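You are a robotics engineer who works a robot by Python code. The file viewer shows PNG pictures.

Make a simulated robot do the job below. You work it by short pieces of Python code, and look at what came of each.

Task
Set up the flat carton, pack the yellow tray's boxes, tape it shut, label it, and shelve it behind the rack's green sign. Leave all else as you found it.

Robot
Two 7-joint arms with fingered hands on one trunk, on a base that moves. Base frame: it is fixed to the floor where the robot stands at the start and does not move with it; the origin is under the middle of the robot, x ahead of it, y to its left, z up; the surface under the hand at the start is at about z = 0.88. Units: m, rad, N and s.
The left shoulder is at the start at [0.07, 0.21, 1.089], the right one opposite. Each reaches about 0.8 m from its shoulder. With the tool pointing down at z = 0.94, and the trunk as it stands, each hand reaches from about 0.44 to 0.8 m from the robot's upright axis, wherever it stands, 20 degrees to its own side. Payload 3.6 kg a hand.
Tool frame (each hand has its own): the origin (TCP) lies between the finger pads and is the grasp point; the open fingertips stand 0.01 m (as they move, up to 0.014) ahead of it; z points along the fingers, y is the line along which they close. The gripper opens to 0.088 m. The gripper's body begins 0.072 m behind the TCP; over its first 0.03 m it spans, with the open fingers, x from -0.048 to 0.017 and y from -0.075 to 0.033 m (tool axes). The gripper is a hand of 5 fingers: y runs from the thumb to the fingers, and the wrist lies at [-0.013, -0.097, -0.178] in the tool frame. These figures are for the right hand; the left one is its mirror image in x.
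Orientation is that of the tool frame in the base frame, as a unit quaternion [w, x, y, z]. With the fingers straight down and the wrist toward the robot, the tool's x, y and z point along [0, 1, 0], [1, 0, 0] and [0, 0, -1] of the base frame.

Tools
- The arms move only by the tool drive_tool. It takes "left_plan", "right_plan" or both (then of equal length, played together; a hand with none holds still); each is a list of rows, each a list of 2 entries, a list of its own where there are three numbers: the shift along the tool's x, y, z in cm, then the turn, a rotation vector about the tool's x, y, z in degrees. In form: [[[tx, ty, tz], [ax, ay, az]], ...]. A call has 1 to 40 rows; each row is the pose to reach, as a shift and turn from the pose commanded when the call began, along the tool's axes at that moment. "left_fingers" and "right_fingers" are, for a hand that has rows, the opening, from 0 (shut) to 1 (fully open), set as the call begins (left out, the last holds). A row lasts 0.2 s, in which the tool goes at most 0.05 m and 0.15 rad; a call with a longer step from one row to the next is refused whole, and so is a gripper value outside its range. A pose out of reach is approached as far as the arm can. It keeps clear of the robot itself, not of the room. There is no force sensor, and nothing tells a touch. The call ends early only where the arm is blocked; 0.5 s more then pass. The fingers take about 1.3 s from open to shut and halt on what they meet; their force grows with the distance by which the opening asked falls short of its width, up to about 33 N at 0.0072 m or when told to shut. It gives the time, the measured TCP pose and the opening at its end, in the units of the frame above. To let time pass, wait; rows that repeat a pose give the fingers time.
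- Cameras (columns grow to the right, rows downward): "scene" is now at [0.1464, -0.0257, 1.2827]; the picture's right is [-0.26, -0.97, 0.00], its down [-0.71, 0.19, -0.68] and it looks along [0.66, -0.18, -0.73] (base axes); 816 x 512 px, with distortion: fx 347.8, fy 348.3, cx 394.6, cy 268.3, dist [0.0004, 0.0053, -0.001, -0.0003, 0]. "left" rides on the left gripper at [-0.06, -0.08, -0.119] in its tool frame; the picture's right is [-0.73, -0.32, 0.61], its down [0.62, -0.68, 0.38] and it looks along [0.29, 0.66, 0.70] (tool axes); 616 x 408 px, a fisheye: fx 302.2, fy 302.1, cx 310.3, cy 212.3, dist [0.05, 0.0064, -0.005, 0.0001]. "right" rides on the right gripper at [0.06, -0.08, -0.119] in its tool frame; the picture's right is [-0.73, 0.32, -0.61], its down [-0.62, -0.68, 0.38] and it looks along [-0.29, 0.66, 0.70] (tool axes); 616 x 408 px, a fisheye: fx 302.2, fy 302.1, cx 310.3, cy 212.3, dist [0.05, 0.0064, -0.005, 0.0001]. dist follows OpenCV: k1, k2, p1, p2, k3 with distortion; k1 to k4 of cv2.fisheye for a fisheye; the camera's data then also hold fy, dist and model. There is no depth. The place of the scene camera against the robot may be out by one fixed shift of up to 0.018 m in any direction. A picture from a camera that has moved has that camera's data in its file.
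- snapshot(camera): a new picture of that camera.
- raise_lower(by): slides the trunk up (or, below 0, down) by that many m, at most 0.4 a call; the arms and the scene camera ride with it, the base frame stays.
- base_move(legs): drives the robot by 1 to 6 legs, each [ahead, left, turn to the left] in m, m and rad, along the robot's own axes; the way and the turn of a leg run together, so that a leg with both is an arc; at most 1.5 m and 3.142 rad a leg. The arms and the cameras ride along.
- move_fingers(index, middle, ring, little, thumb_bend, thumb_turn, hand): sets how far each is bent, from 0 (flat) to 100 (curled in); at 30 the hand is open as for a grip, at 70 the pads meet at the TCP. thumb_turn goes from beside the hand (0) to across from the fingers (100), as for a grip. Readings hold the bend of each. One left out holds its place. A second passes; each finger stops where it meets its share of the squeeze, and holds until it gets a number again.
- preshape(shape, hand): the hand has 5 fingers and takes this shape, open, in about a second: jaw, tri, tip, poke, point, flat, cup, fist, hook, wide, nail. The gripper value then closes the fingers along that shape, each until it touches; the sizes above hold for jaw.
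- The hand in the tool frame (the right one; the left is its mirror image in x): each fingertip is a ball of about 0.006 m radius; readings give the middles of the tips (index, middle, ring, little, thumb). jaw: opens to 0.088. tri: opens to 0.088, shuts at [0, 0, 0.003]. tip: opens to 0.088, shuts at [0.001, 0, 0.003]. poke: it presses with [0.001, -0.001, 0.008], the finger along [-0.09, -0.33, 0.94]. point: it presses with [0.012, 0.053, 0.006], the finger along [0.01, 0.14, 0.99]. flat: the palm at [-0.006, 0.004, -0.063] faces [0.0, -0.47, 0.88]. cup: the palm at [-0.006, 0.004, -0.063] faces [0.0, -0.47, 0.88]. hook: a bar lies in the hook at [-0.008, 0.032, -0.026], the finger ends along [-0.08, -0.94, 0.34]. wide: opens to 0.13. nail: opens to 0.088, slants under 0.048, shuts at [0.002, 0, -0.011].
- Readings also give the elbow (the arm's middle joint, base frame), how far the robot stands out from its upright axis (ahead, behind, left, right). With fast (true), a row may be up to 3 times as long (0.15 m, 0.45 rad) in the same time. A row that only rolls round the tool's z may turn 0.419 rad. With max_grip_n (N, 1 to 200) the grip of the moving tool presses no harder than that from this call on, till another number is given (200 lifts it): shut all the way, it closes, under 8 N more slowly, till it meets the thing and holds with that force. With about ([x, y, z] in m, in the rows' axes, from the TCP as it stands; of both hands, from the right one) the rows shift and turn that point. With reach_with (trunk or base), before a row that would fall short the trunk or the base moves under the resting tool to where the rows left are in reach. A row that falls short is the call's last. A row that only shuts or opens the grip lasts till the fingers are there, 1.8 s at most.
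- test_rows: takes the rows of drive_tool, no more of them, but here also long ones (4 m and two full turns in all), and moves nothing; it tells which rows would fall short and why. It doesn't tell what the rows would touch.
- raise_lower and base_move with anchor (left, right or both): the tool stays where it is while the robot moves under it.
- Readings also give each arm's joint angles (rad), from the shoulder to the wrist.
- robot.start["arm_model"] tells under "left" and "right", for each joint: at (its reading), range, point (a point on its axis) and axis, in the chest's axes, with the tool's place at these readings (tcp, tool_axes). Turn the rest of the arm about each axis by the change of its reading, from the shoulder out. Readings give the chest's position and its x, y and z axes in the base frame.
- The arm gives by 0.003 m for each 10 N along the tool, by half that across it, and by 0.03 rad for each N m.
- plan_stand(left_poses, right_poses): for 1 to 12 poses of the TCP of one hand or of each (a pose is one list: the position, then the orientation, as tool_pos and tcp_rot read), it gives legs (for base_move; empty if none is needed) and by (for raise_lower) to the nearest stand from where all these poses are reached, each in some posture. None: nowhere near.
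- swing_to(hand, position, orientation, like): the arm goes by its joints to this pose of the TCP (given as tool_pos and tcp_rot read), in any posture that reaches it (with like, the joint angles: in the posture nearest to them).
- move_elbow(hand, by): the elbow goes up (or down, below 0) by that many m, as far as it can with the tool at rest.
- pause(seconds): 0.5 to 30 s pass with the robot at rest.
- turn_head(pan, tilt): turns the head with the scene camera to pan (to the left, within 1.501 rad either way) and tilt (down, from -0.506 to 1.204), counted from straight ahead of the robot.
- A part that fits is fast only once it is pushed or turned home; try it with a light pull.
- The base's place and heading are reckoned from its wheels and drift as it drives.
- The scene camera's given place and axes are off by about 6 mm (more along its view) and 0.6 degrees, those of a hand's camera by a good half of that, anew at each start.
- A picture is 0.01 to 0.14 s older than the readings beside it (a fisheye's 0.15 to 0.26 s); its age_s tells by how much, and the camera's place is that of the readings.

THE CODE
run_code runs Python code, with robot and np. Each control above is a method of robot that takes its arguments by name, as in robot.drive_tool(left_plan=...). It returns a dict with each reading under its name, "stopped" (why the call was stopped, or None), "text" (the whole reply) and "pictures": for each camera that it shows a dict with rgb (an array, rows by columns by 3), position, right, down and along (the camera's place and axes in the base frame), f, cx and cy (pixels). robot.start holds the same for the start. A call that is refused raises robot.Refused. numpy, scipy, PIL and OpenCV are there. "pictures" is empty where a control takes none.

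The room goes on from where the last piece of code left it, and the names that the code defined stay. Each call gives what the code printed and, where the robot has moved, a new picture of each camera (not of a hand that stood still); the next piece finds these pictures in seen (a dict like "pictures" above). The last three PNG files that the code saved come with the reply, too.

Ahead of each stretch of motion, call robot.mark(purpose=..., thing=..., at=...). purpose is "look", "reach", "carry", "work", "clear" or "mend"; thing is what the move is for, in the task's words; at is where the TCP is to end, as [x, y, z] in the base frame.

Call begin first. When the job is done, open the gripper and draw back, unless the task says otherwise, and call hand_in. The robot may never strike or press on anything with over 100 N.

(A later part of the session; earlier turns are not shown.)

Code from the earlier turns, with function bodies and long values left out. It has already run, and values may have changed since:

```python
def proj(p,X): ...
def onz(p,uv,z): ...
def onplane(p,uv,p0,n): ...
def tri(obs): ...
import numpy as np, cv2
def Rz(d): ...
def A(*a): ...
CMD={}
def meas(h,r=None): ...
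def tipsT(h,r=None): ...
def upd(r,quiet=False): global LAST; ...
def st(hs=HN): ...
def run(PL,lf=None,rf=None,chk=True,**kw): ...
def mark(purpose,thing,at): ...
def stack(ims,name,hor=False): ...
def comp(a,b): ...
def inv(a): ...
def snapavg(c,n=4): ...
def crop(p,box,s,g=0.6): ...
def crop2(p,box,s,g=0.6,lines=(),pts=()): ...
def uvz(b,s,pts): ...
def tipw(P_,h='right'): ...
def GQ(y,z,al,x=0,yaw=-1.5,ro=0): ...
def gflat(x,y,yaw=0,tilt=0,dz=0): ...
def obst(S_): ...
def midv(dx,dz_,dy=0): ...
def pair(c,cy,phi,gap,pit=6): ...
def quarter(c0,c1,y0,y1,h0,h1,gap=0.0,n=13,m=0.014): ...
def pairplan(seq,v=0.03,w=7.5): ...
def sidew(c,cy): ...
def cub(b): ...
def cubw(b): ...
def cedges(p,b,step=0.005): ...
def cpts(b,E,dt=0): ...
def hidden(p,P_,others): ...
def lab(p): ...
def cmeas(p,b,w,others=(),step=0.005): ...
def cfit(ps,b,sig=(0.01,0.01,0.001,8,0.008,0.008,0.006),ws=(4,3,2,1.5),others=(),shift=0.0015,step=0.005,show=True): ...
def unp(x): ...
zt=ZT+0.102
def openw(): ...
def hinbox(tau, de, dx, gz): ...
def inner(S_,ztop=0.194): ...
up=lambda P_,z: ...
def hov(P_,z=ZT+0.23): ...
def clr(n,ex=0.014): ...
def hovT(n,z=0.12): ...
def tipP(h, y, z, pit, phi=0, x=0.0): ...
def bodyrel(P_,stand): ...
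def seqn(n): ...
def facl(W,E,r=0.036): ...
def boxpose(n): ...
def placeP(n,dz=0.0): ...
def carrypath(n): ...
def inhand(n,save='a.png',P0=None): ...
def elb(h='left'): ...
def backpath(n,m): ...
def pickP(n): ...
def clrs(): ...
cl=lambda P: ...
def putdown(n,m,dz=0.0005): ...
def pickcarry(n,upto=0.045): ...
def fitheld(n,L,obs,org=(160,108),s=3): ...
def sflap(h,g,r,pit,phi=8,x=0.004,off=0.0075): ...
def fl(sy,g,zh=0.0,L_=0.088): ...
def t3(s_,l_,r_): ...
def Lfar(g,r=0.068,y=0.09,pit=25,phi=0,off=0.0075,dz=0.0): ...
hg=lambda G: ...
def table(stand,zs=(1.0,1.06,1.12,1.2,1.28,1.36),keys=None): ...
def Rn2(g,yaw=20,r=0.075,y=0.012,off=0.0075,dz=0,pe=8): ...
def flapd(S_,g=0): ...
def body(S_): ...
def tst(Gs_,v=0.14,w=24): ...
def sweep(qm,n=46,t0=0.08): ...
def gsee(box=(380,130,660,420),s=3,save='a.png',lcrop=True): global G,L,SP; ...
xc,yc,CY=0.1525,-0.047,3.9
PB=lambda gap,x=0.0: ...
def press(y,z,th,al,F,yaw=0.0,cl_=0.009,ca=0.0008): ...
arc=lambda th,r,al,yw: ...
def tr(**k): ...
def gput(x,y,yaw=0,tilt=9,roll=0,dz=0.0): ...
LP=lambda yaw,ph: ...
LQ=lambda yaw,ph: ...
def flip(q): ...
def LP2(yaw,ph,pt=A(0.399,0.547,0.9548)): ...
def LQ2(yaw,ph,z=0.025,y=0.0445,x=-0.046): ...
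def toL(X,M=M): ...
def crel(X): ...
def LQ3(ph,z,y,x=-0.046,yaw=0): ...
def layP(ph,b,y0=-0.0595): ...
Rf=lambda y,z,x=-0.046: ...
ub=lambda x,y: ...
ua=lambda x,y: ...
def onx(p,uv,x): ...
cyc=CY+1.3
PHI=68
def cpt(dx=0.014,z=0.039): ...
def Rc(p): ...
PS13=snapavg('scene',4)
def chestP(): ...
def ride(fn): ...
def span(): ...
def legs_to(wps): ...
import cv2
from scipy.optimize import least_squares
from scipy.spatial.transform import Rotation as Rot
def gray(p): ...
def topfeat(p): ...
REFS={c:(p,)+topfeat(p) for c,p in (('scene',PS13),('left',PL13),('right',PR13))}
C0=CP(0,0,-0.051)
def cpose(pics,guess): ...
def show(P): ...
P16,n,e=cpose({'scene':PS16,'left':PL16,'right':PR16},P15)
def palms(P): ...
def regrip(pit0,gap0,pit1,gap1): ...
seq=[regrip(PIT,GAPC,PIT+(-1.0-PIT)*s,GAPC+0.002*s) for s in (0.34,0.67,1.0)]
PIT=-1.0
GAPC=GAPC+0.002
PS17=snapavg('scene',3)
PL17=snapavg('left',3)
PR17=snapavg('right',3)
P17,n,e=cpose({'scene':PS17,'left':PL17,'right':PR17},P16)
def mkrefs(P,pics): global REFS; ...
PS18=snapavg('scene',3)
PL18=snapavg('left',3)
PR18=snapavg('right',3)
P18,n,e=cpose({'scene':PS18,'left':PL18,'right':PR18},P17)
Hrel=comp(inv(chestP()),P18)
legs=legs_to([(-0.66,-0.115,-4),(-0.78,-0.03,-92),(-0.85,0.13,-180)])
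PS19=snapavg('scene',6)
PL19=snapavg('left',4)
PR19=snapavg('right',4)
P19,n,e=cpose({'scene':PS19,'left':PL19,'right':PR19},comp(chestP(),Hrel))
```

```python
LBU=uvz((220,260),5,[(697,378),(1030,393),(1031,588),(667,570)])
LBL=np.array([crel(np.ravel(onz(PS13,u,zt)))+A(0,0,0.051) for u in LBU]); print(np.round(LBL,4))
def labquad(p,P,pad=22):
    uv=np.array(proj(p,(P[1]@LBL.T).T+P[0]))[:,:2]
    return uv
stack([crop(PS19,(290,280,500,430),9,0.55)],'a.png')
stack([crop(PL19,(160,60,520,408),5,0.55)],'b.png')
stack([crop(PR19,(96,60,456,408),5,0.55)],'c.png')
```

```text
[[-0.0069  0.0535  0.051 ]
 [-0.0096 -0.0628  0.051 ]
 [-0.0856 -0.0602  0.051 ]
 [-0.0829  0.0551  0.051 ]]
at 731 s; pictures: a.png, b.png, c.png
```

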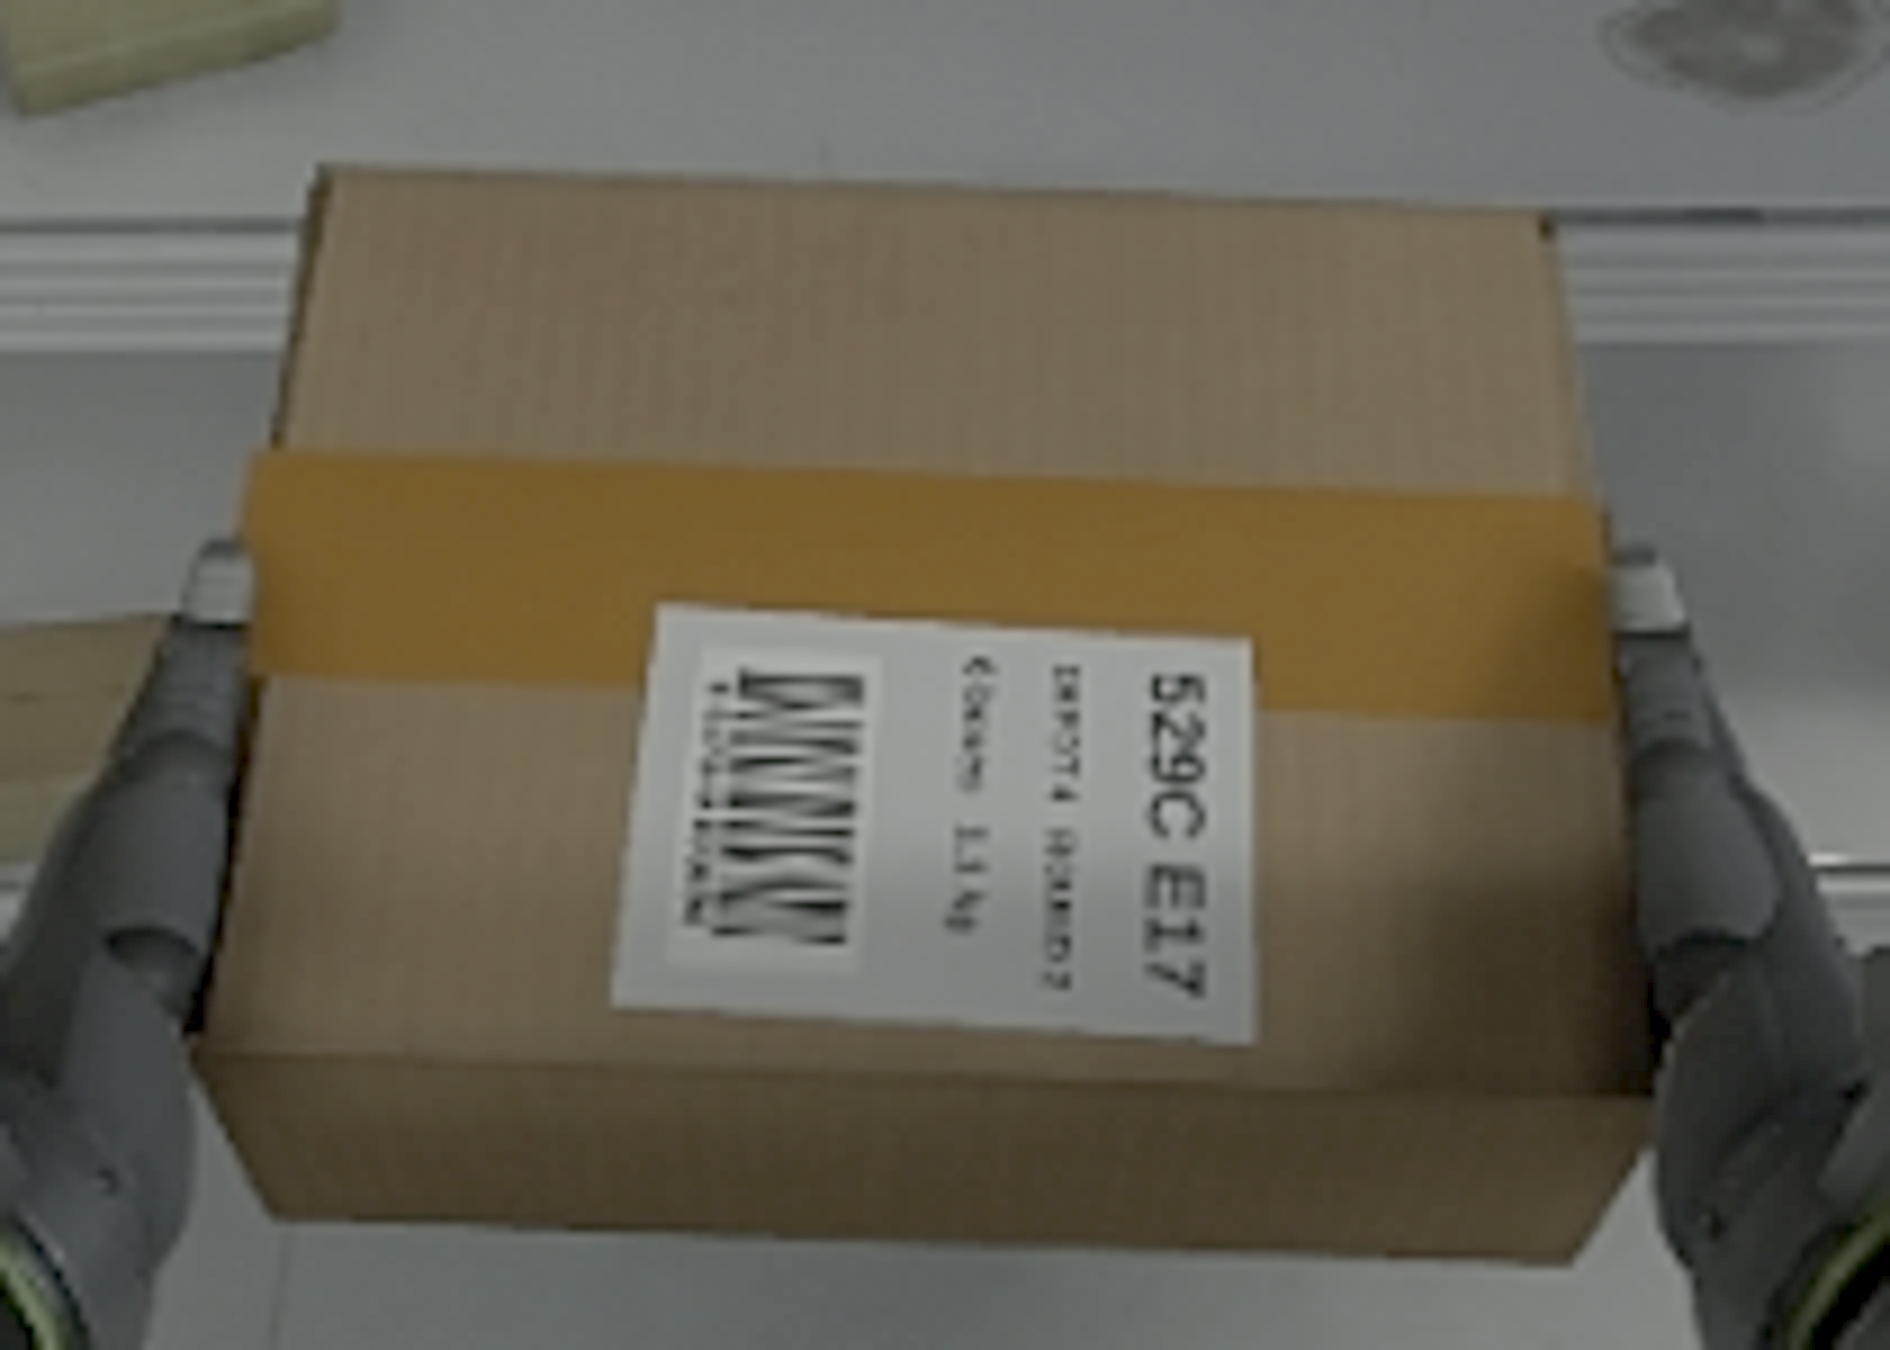

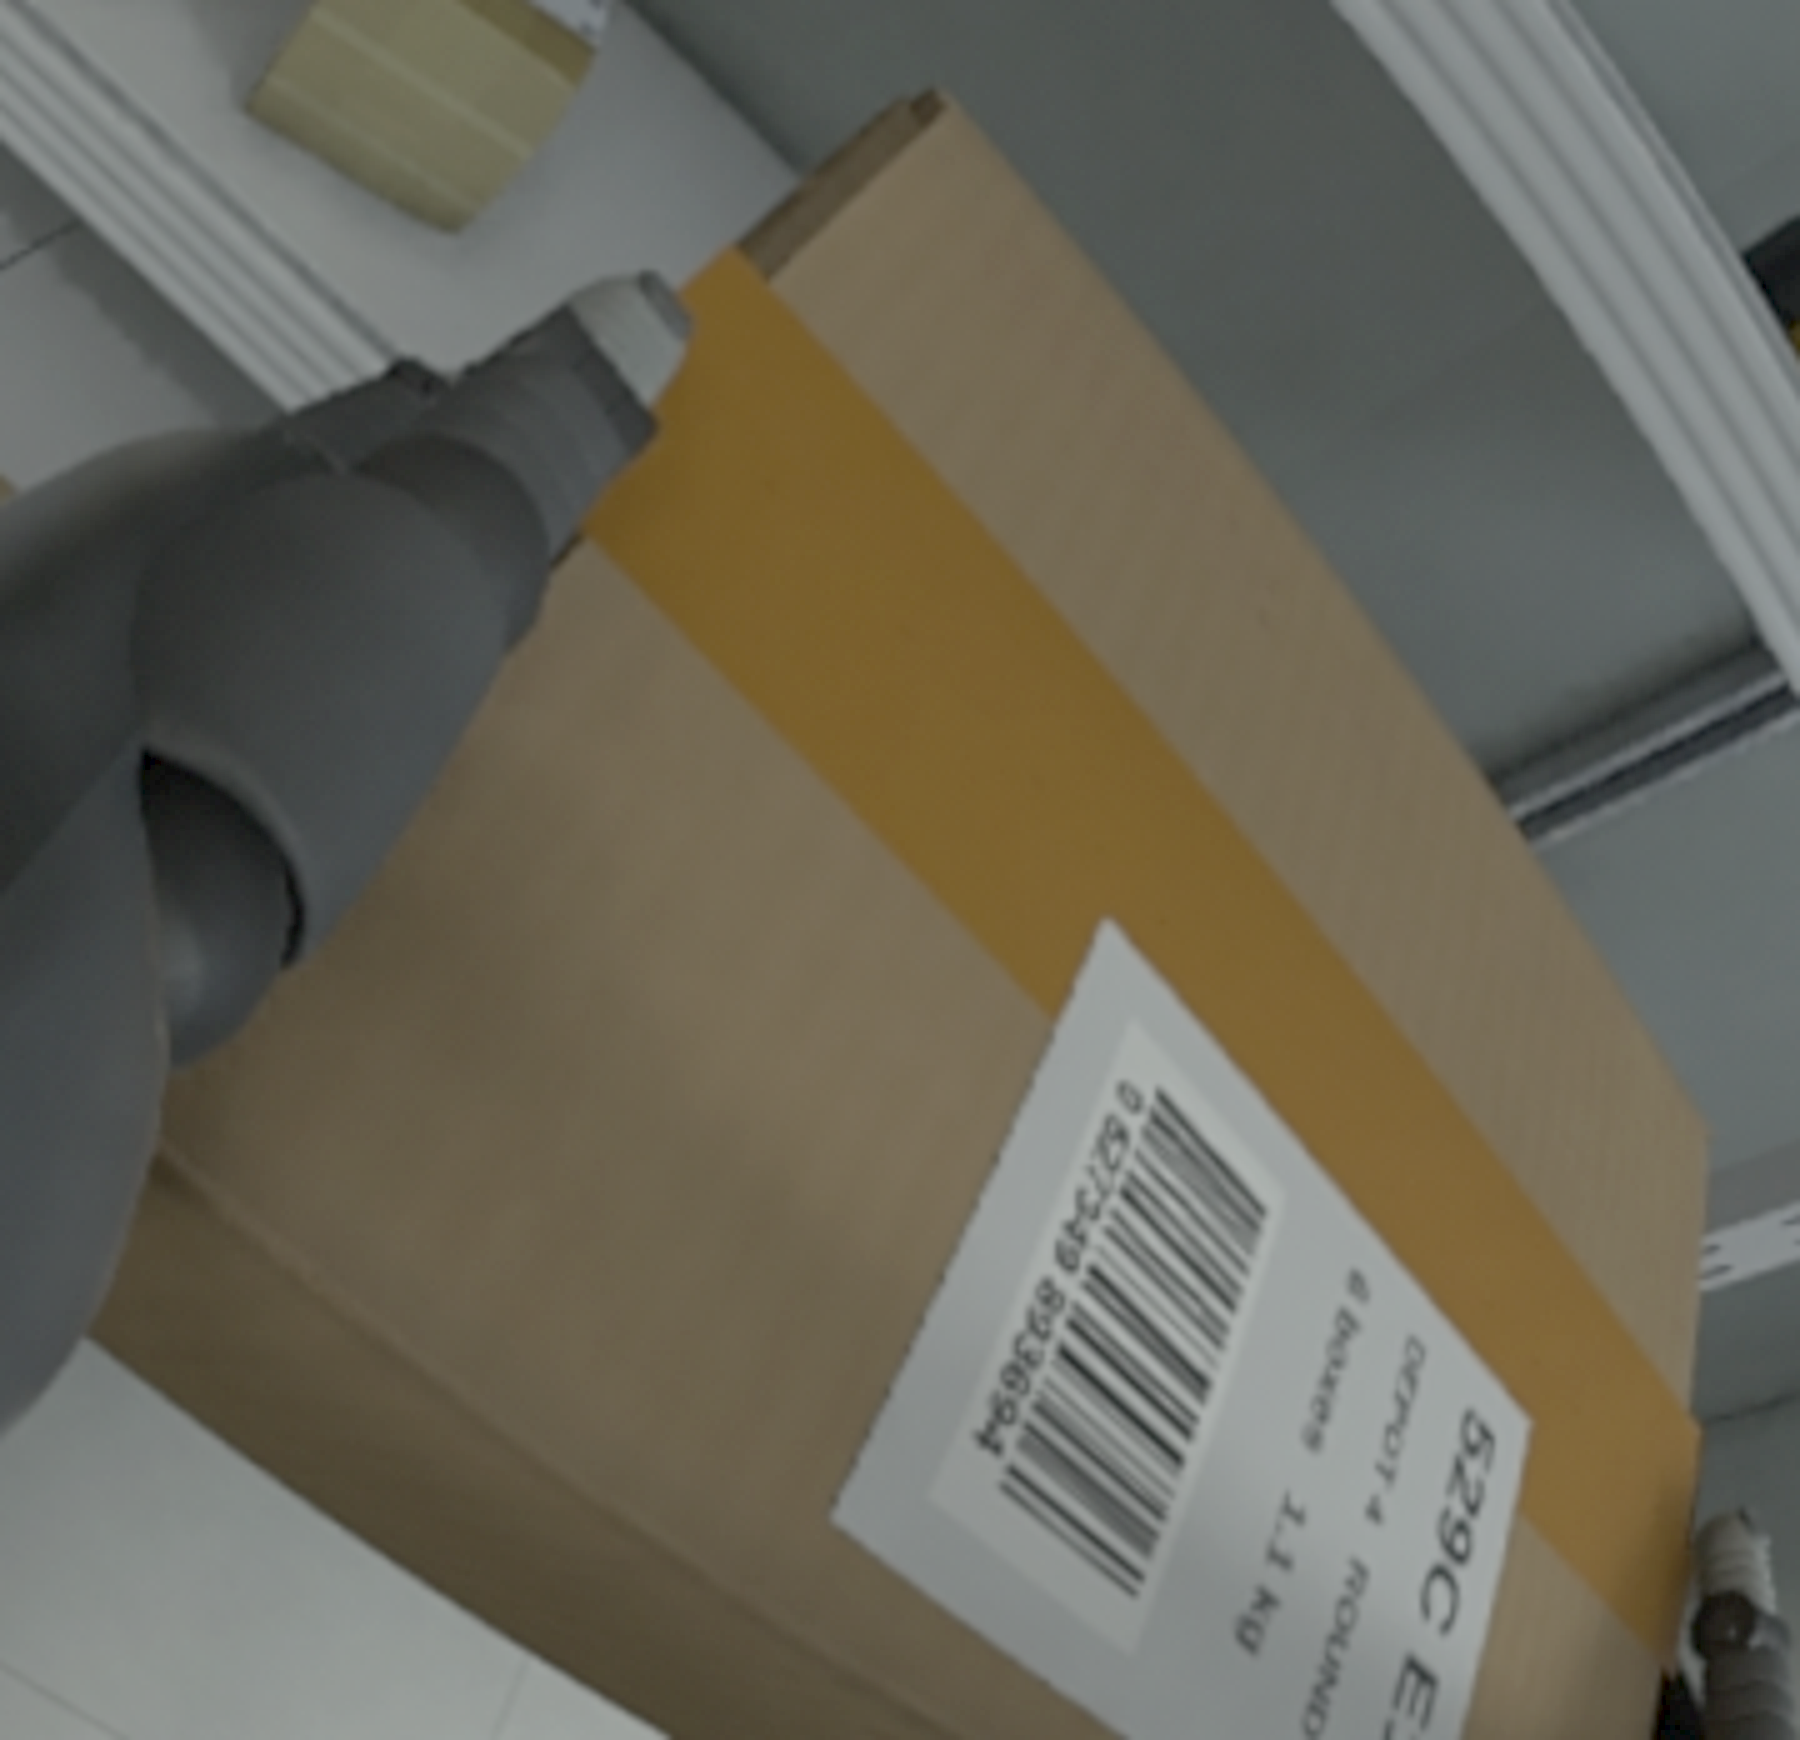

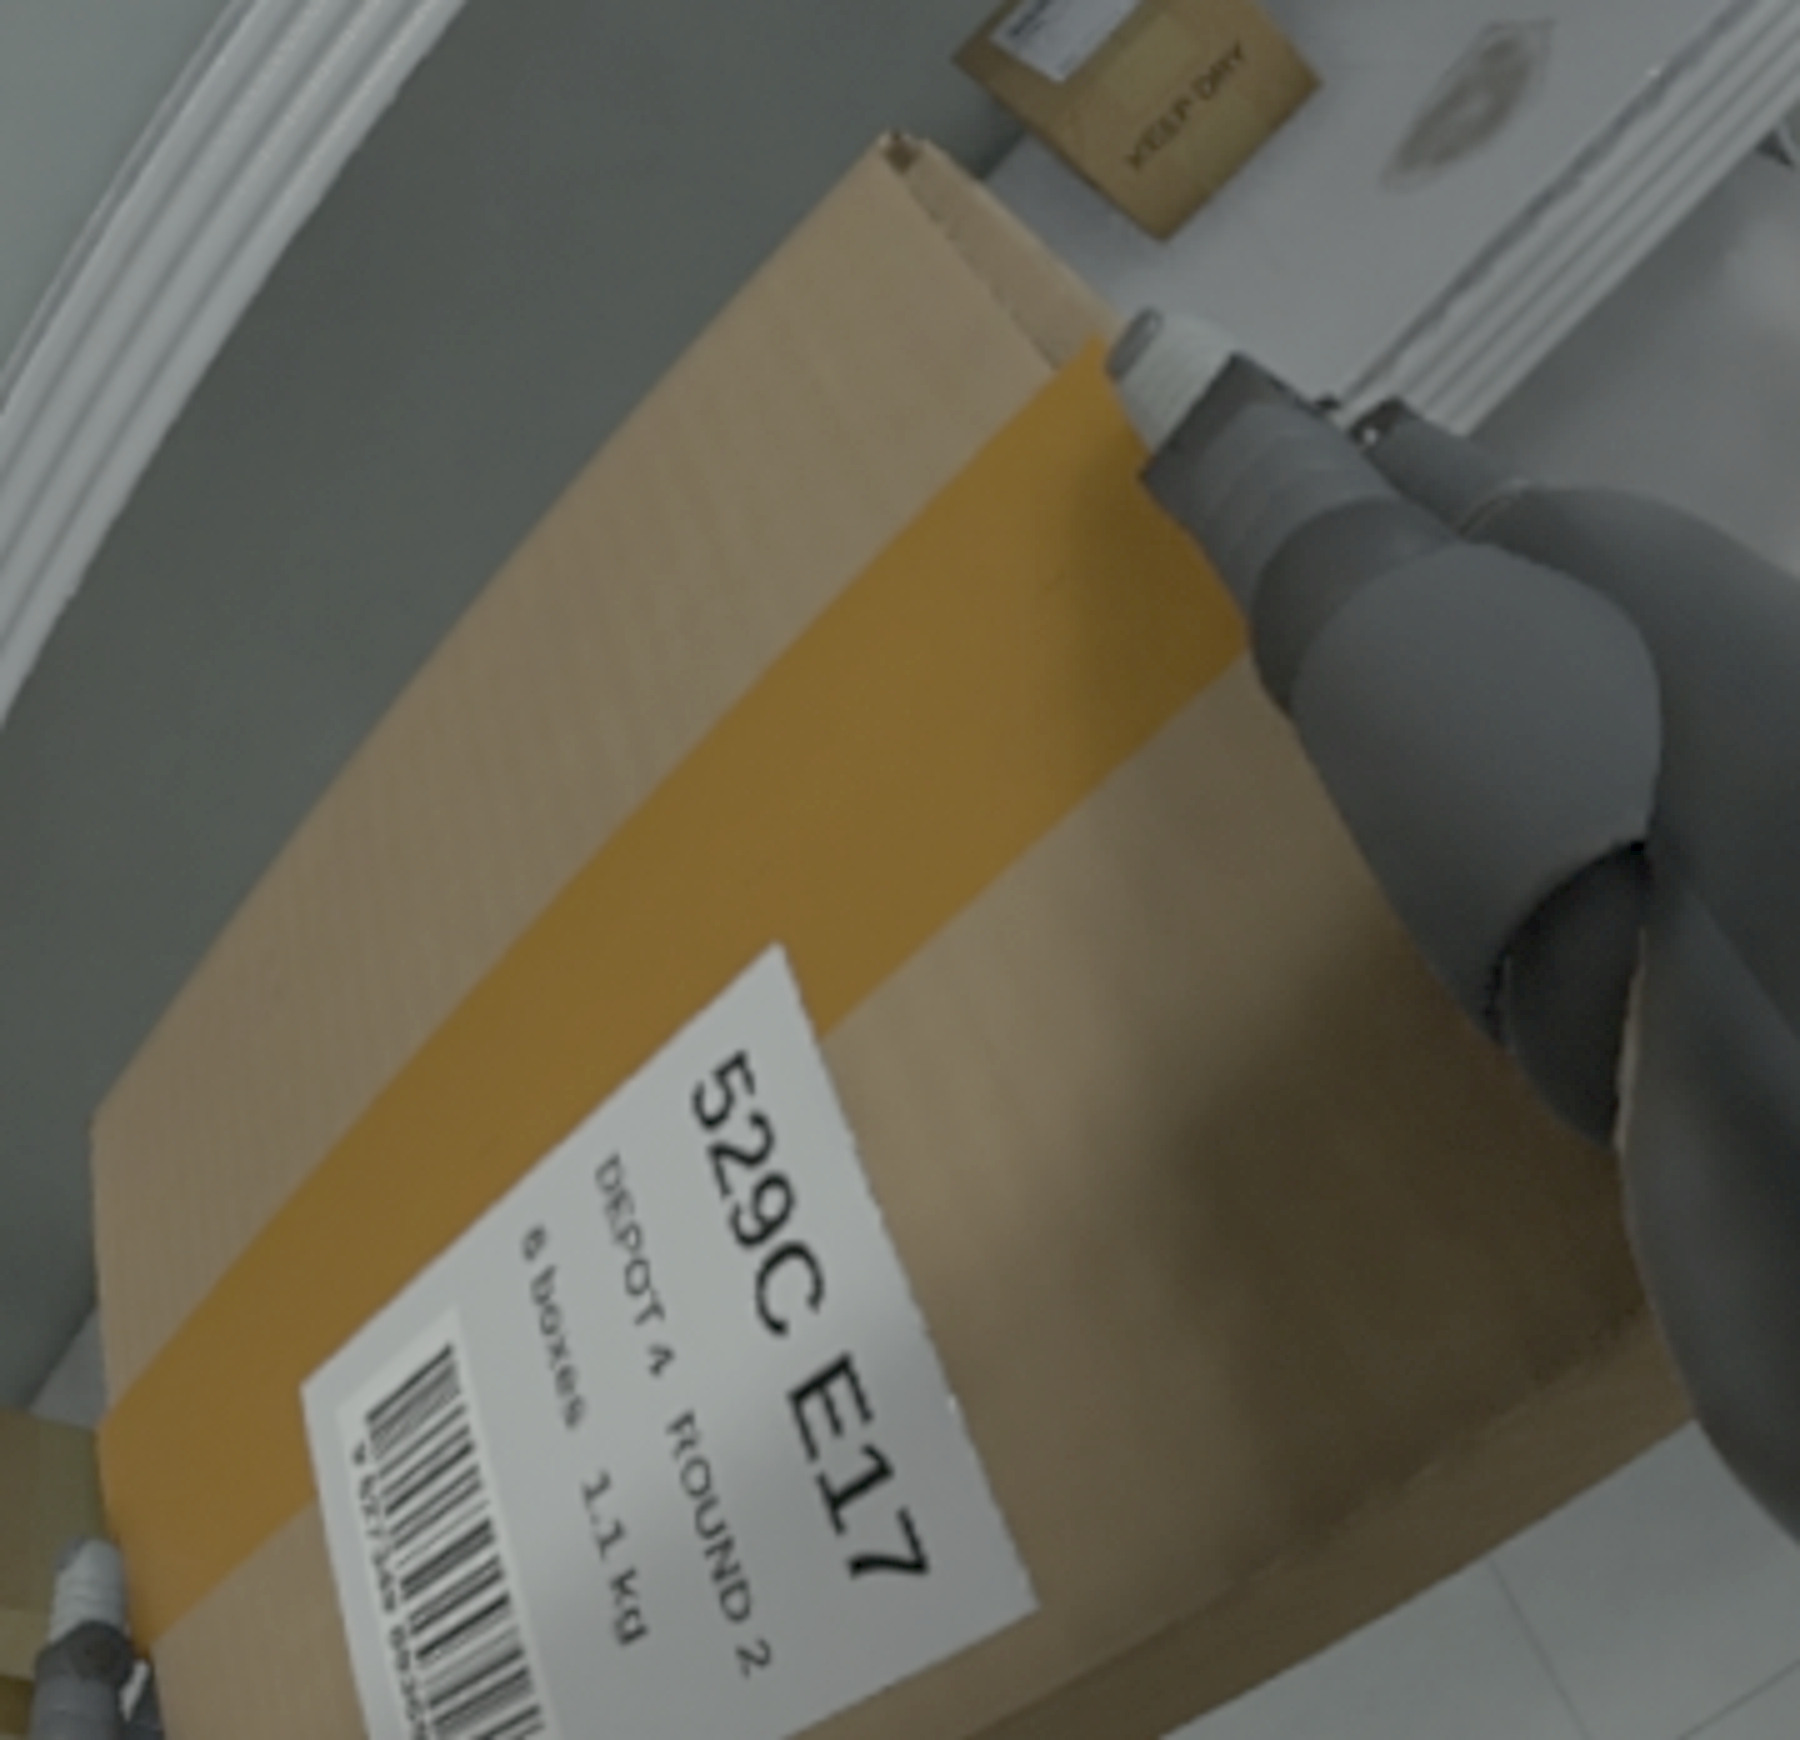

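```python
TOPC=np.array([[0.090,0.130,0.051],[0.090,-0.127,0.051],[-0.093,-0.133,-0.051],[-0.093,0.127,-0.051]])
def fitP(obs,guess):
    def res(v):
        R=guess[1]@Rot.from_rotvec(v[3:]).as_matrix()
        return np.concatenate([np.ravel(proj(q,R@X+guess[0]+v[:3]))[:2]-np.array(g) for q,X,g in obs])
    s=least_squares(res,np.zeros(6),loss='soft_l1',f_scale=1.0)
    return (guess[0]+s.x[:3],guess[1]@Rot.from_rotvec(s.x[3:]).as_matrix()),np.round(np.abs(s.fun).max(),2)
us=uvz((290,280),9,[(658,603),(1253,638),(1256,1045),(612,1005),(320,165),(1555,212),(1575,1268),(272,1218)])
ul=uvz((160,60),5,[(1107,915),(1535,1420),(830,1520)]); ur=uvz((96,60),5,[(298,1385),(778,940),(1040,1607)])
obs=[(PS19,X,u) for X,u in zip(list(LBL)+list(TOPC),us)]+[(PL19,LBL[i],u) for i,u in zip((0,1,3),ul)]+[(PR19,LBL[i],u) for i,u in zip((0,1,2),ur)]
P19,e=fitP(obs,comp(chestP(),Hrel)); print(show(P19),e); palms(P19)
# shelf things
u2=lambda x,y:(x/2,y/2)
ula=lambda x,y:(160+x/5,60+y/5); ura=lambda x,y:(96+x/5,60+y/5)
print('left parcel front right',tri([(PS19,u2(654,567)),(PL19,ula(457,235))]))
print('left parcel front left',tri([(PS19,u2(584,586)),(PL19,ula(245,103))]))
print('right parcel front left',tri([(PS19,u2(876,524)),(PR19,ura(1163,243))]))
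print('right parcel front right',tri([(PS19,u2(944,523)),(PR19,ura(1323,83))]))
print('post foot',onz(PS19,u2(1062,808),0))
for z in (0.645,0.655,0.665):
    print(z,[np.round(np.ravel(onz(PS19,u,z)),3) for u in [u2(654,567),u2(584,586),u2(876,524),(290,280+225/9),(500,280+218/9),u2(800,448)]])
```

```text
(array([-1.388 ,  0.1485,  0.9515]), 'pitch(near down +)', np.float64(9.46), 'roll', np.float64(0.49), 'yaw', np.float64(177.74)) 4.6
left palm [-0.0678  0.1357  0.0978] tip [0.0122 0.1428 0.0435]
right palm [-0.0586 -0.1324  0.0979] tip [ 0.0219 -0.1341  0.0442]
left parcel front right (array([-1.876 , -0.0796,  0.6724]), [0.0039, 0.0039])
left parcel front left (array([-1.8143, -0.1845,  0.6862]), [0.0046, 0.0046])
right parcel front left (array([-1.99  ,  0.3143,  0.6712]), [0.0027, 0.0027])
right parcel front right (array([-2.0082,  0.4442,  0.6594]), [0.0031, 0.0031])
post foot [[-1.7904  0.7798  0.    ]]
0.645 [array([-1.903, -0.083,  0.645]), array([-1.855, -0.196,  0.645]), array([-2.023,  0.322,  0.645]), array([-1.799, -0.191,  0.645]), array([-1.805,  0.509,  0.645]), array([-2.278,  0.181,  0.645])]
0.655 [array([-1.892, -0.08 ,  0.655]), array([-1.845, -0.192,  0.655]), array([-2.011,  0.32 ,  0.655]), array([-1.79 , -0.187,  0.655]), array([-1.796,  0.505,  0.655]), array([-2.263,  0.181,  0.655])]
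0.665 [array([-1.882, -0.078,  0.665]), array([-1.835, -0.188,  0.665]), array([-1.999,  0.318,  0.665]), array([-1.781, -0.183,  0.665]), array([-1.787,  0.5  ,  0.665]), array([-2.249,  0.18 ,  0.665])]
at 731 s; pictures: none, as the robot has not moved
```

```python
Hrel=comp(inv(chestP()),P19)
mark('carry','carton',A(-1.88,0.125,0.74))
ride(lambda: robot.raise_lower(by=-0.185))
st()
PS20=snapavg('scene',6); PL20=snapavg('left',4); PR20=snapavg('right',4)
stack([crop(PS20,(200,120,620,440),4,0.55)],'a.png')
stack([crop(PL20,(0,0,616,408),3,0.55)],'b.png')
stack([crop(PR20,(0,0,616,408),3,0.55)],'c.png')
```

```text
stopped None stand [  -0.863    0.14  -179.983    1.127]
left p [-1.3456  0.0656  0.7979] err mm [  0.2 -10.8  -1.9] deg [-1.4 -0.4  2.1] w 0.0 bend [0.0, 1.0, 0.0, 3.0, 32.0, 0.0] 
   q [-0.197, 0.185, -0.246, 2.016, 0.307, -0.581, 1.525] elbow [-0.9   -0.124  0.818]
right p [-1.346   0.2208  0.7977] err mm [-1.2  9.3 -2.1] deg [ 1.1 -0.8 -2. ] w 0.0 bend [0.0, 0.0, 3.0, 0.0, 32.0, 0.0] 
   q [-0.007, 0.6, -0.614, 2.019, -0.173, -0.543, 2.424] elbow [-0.954  0.51   0.86 ]
chest [-0.8625  0.14    1.1266] t 734.2
at 734 s; pictures: scene, right, left, a.png, b.png, c.png
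```

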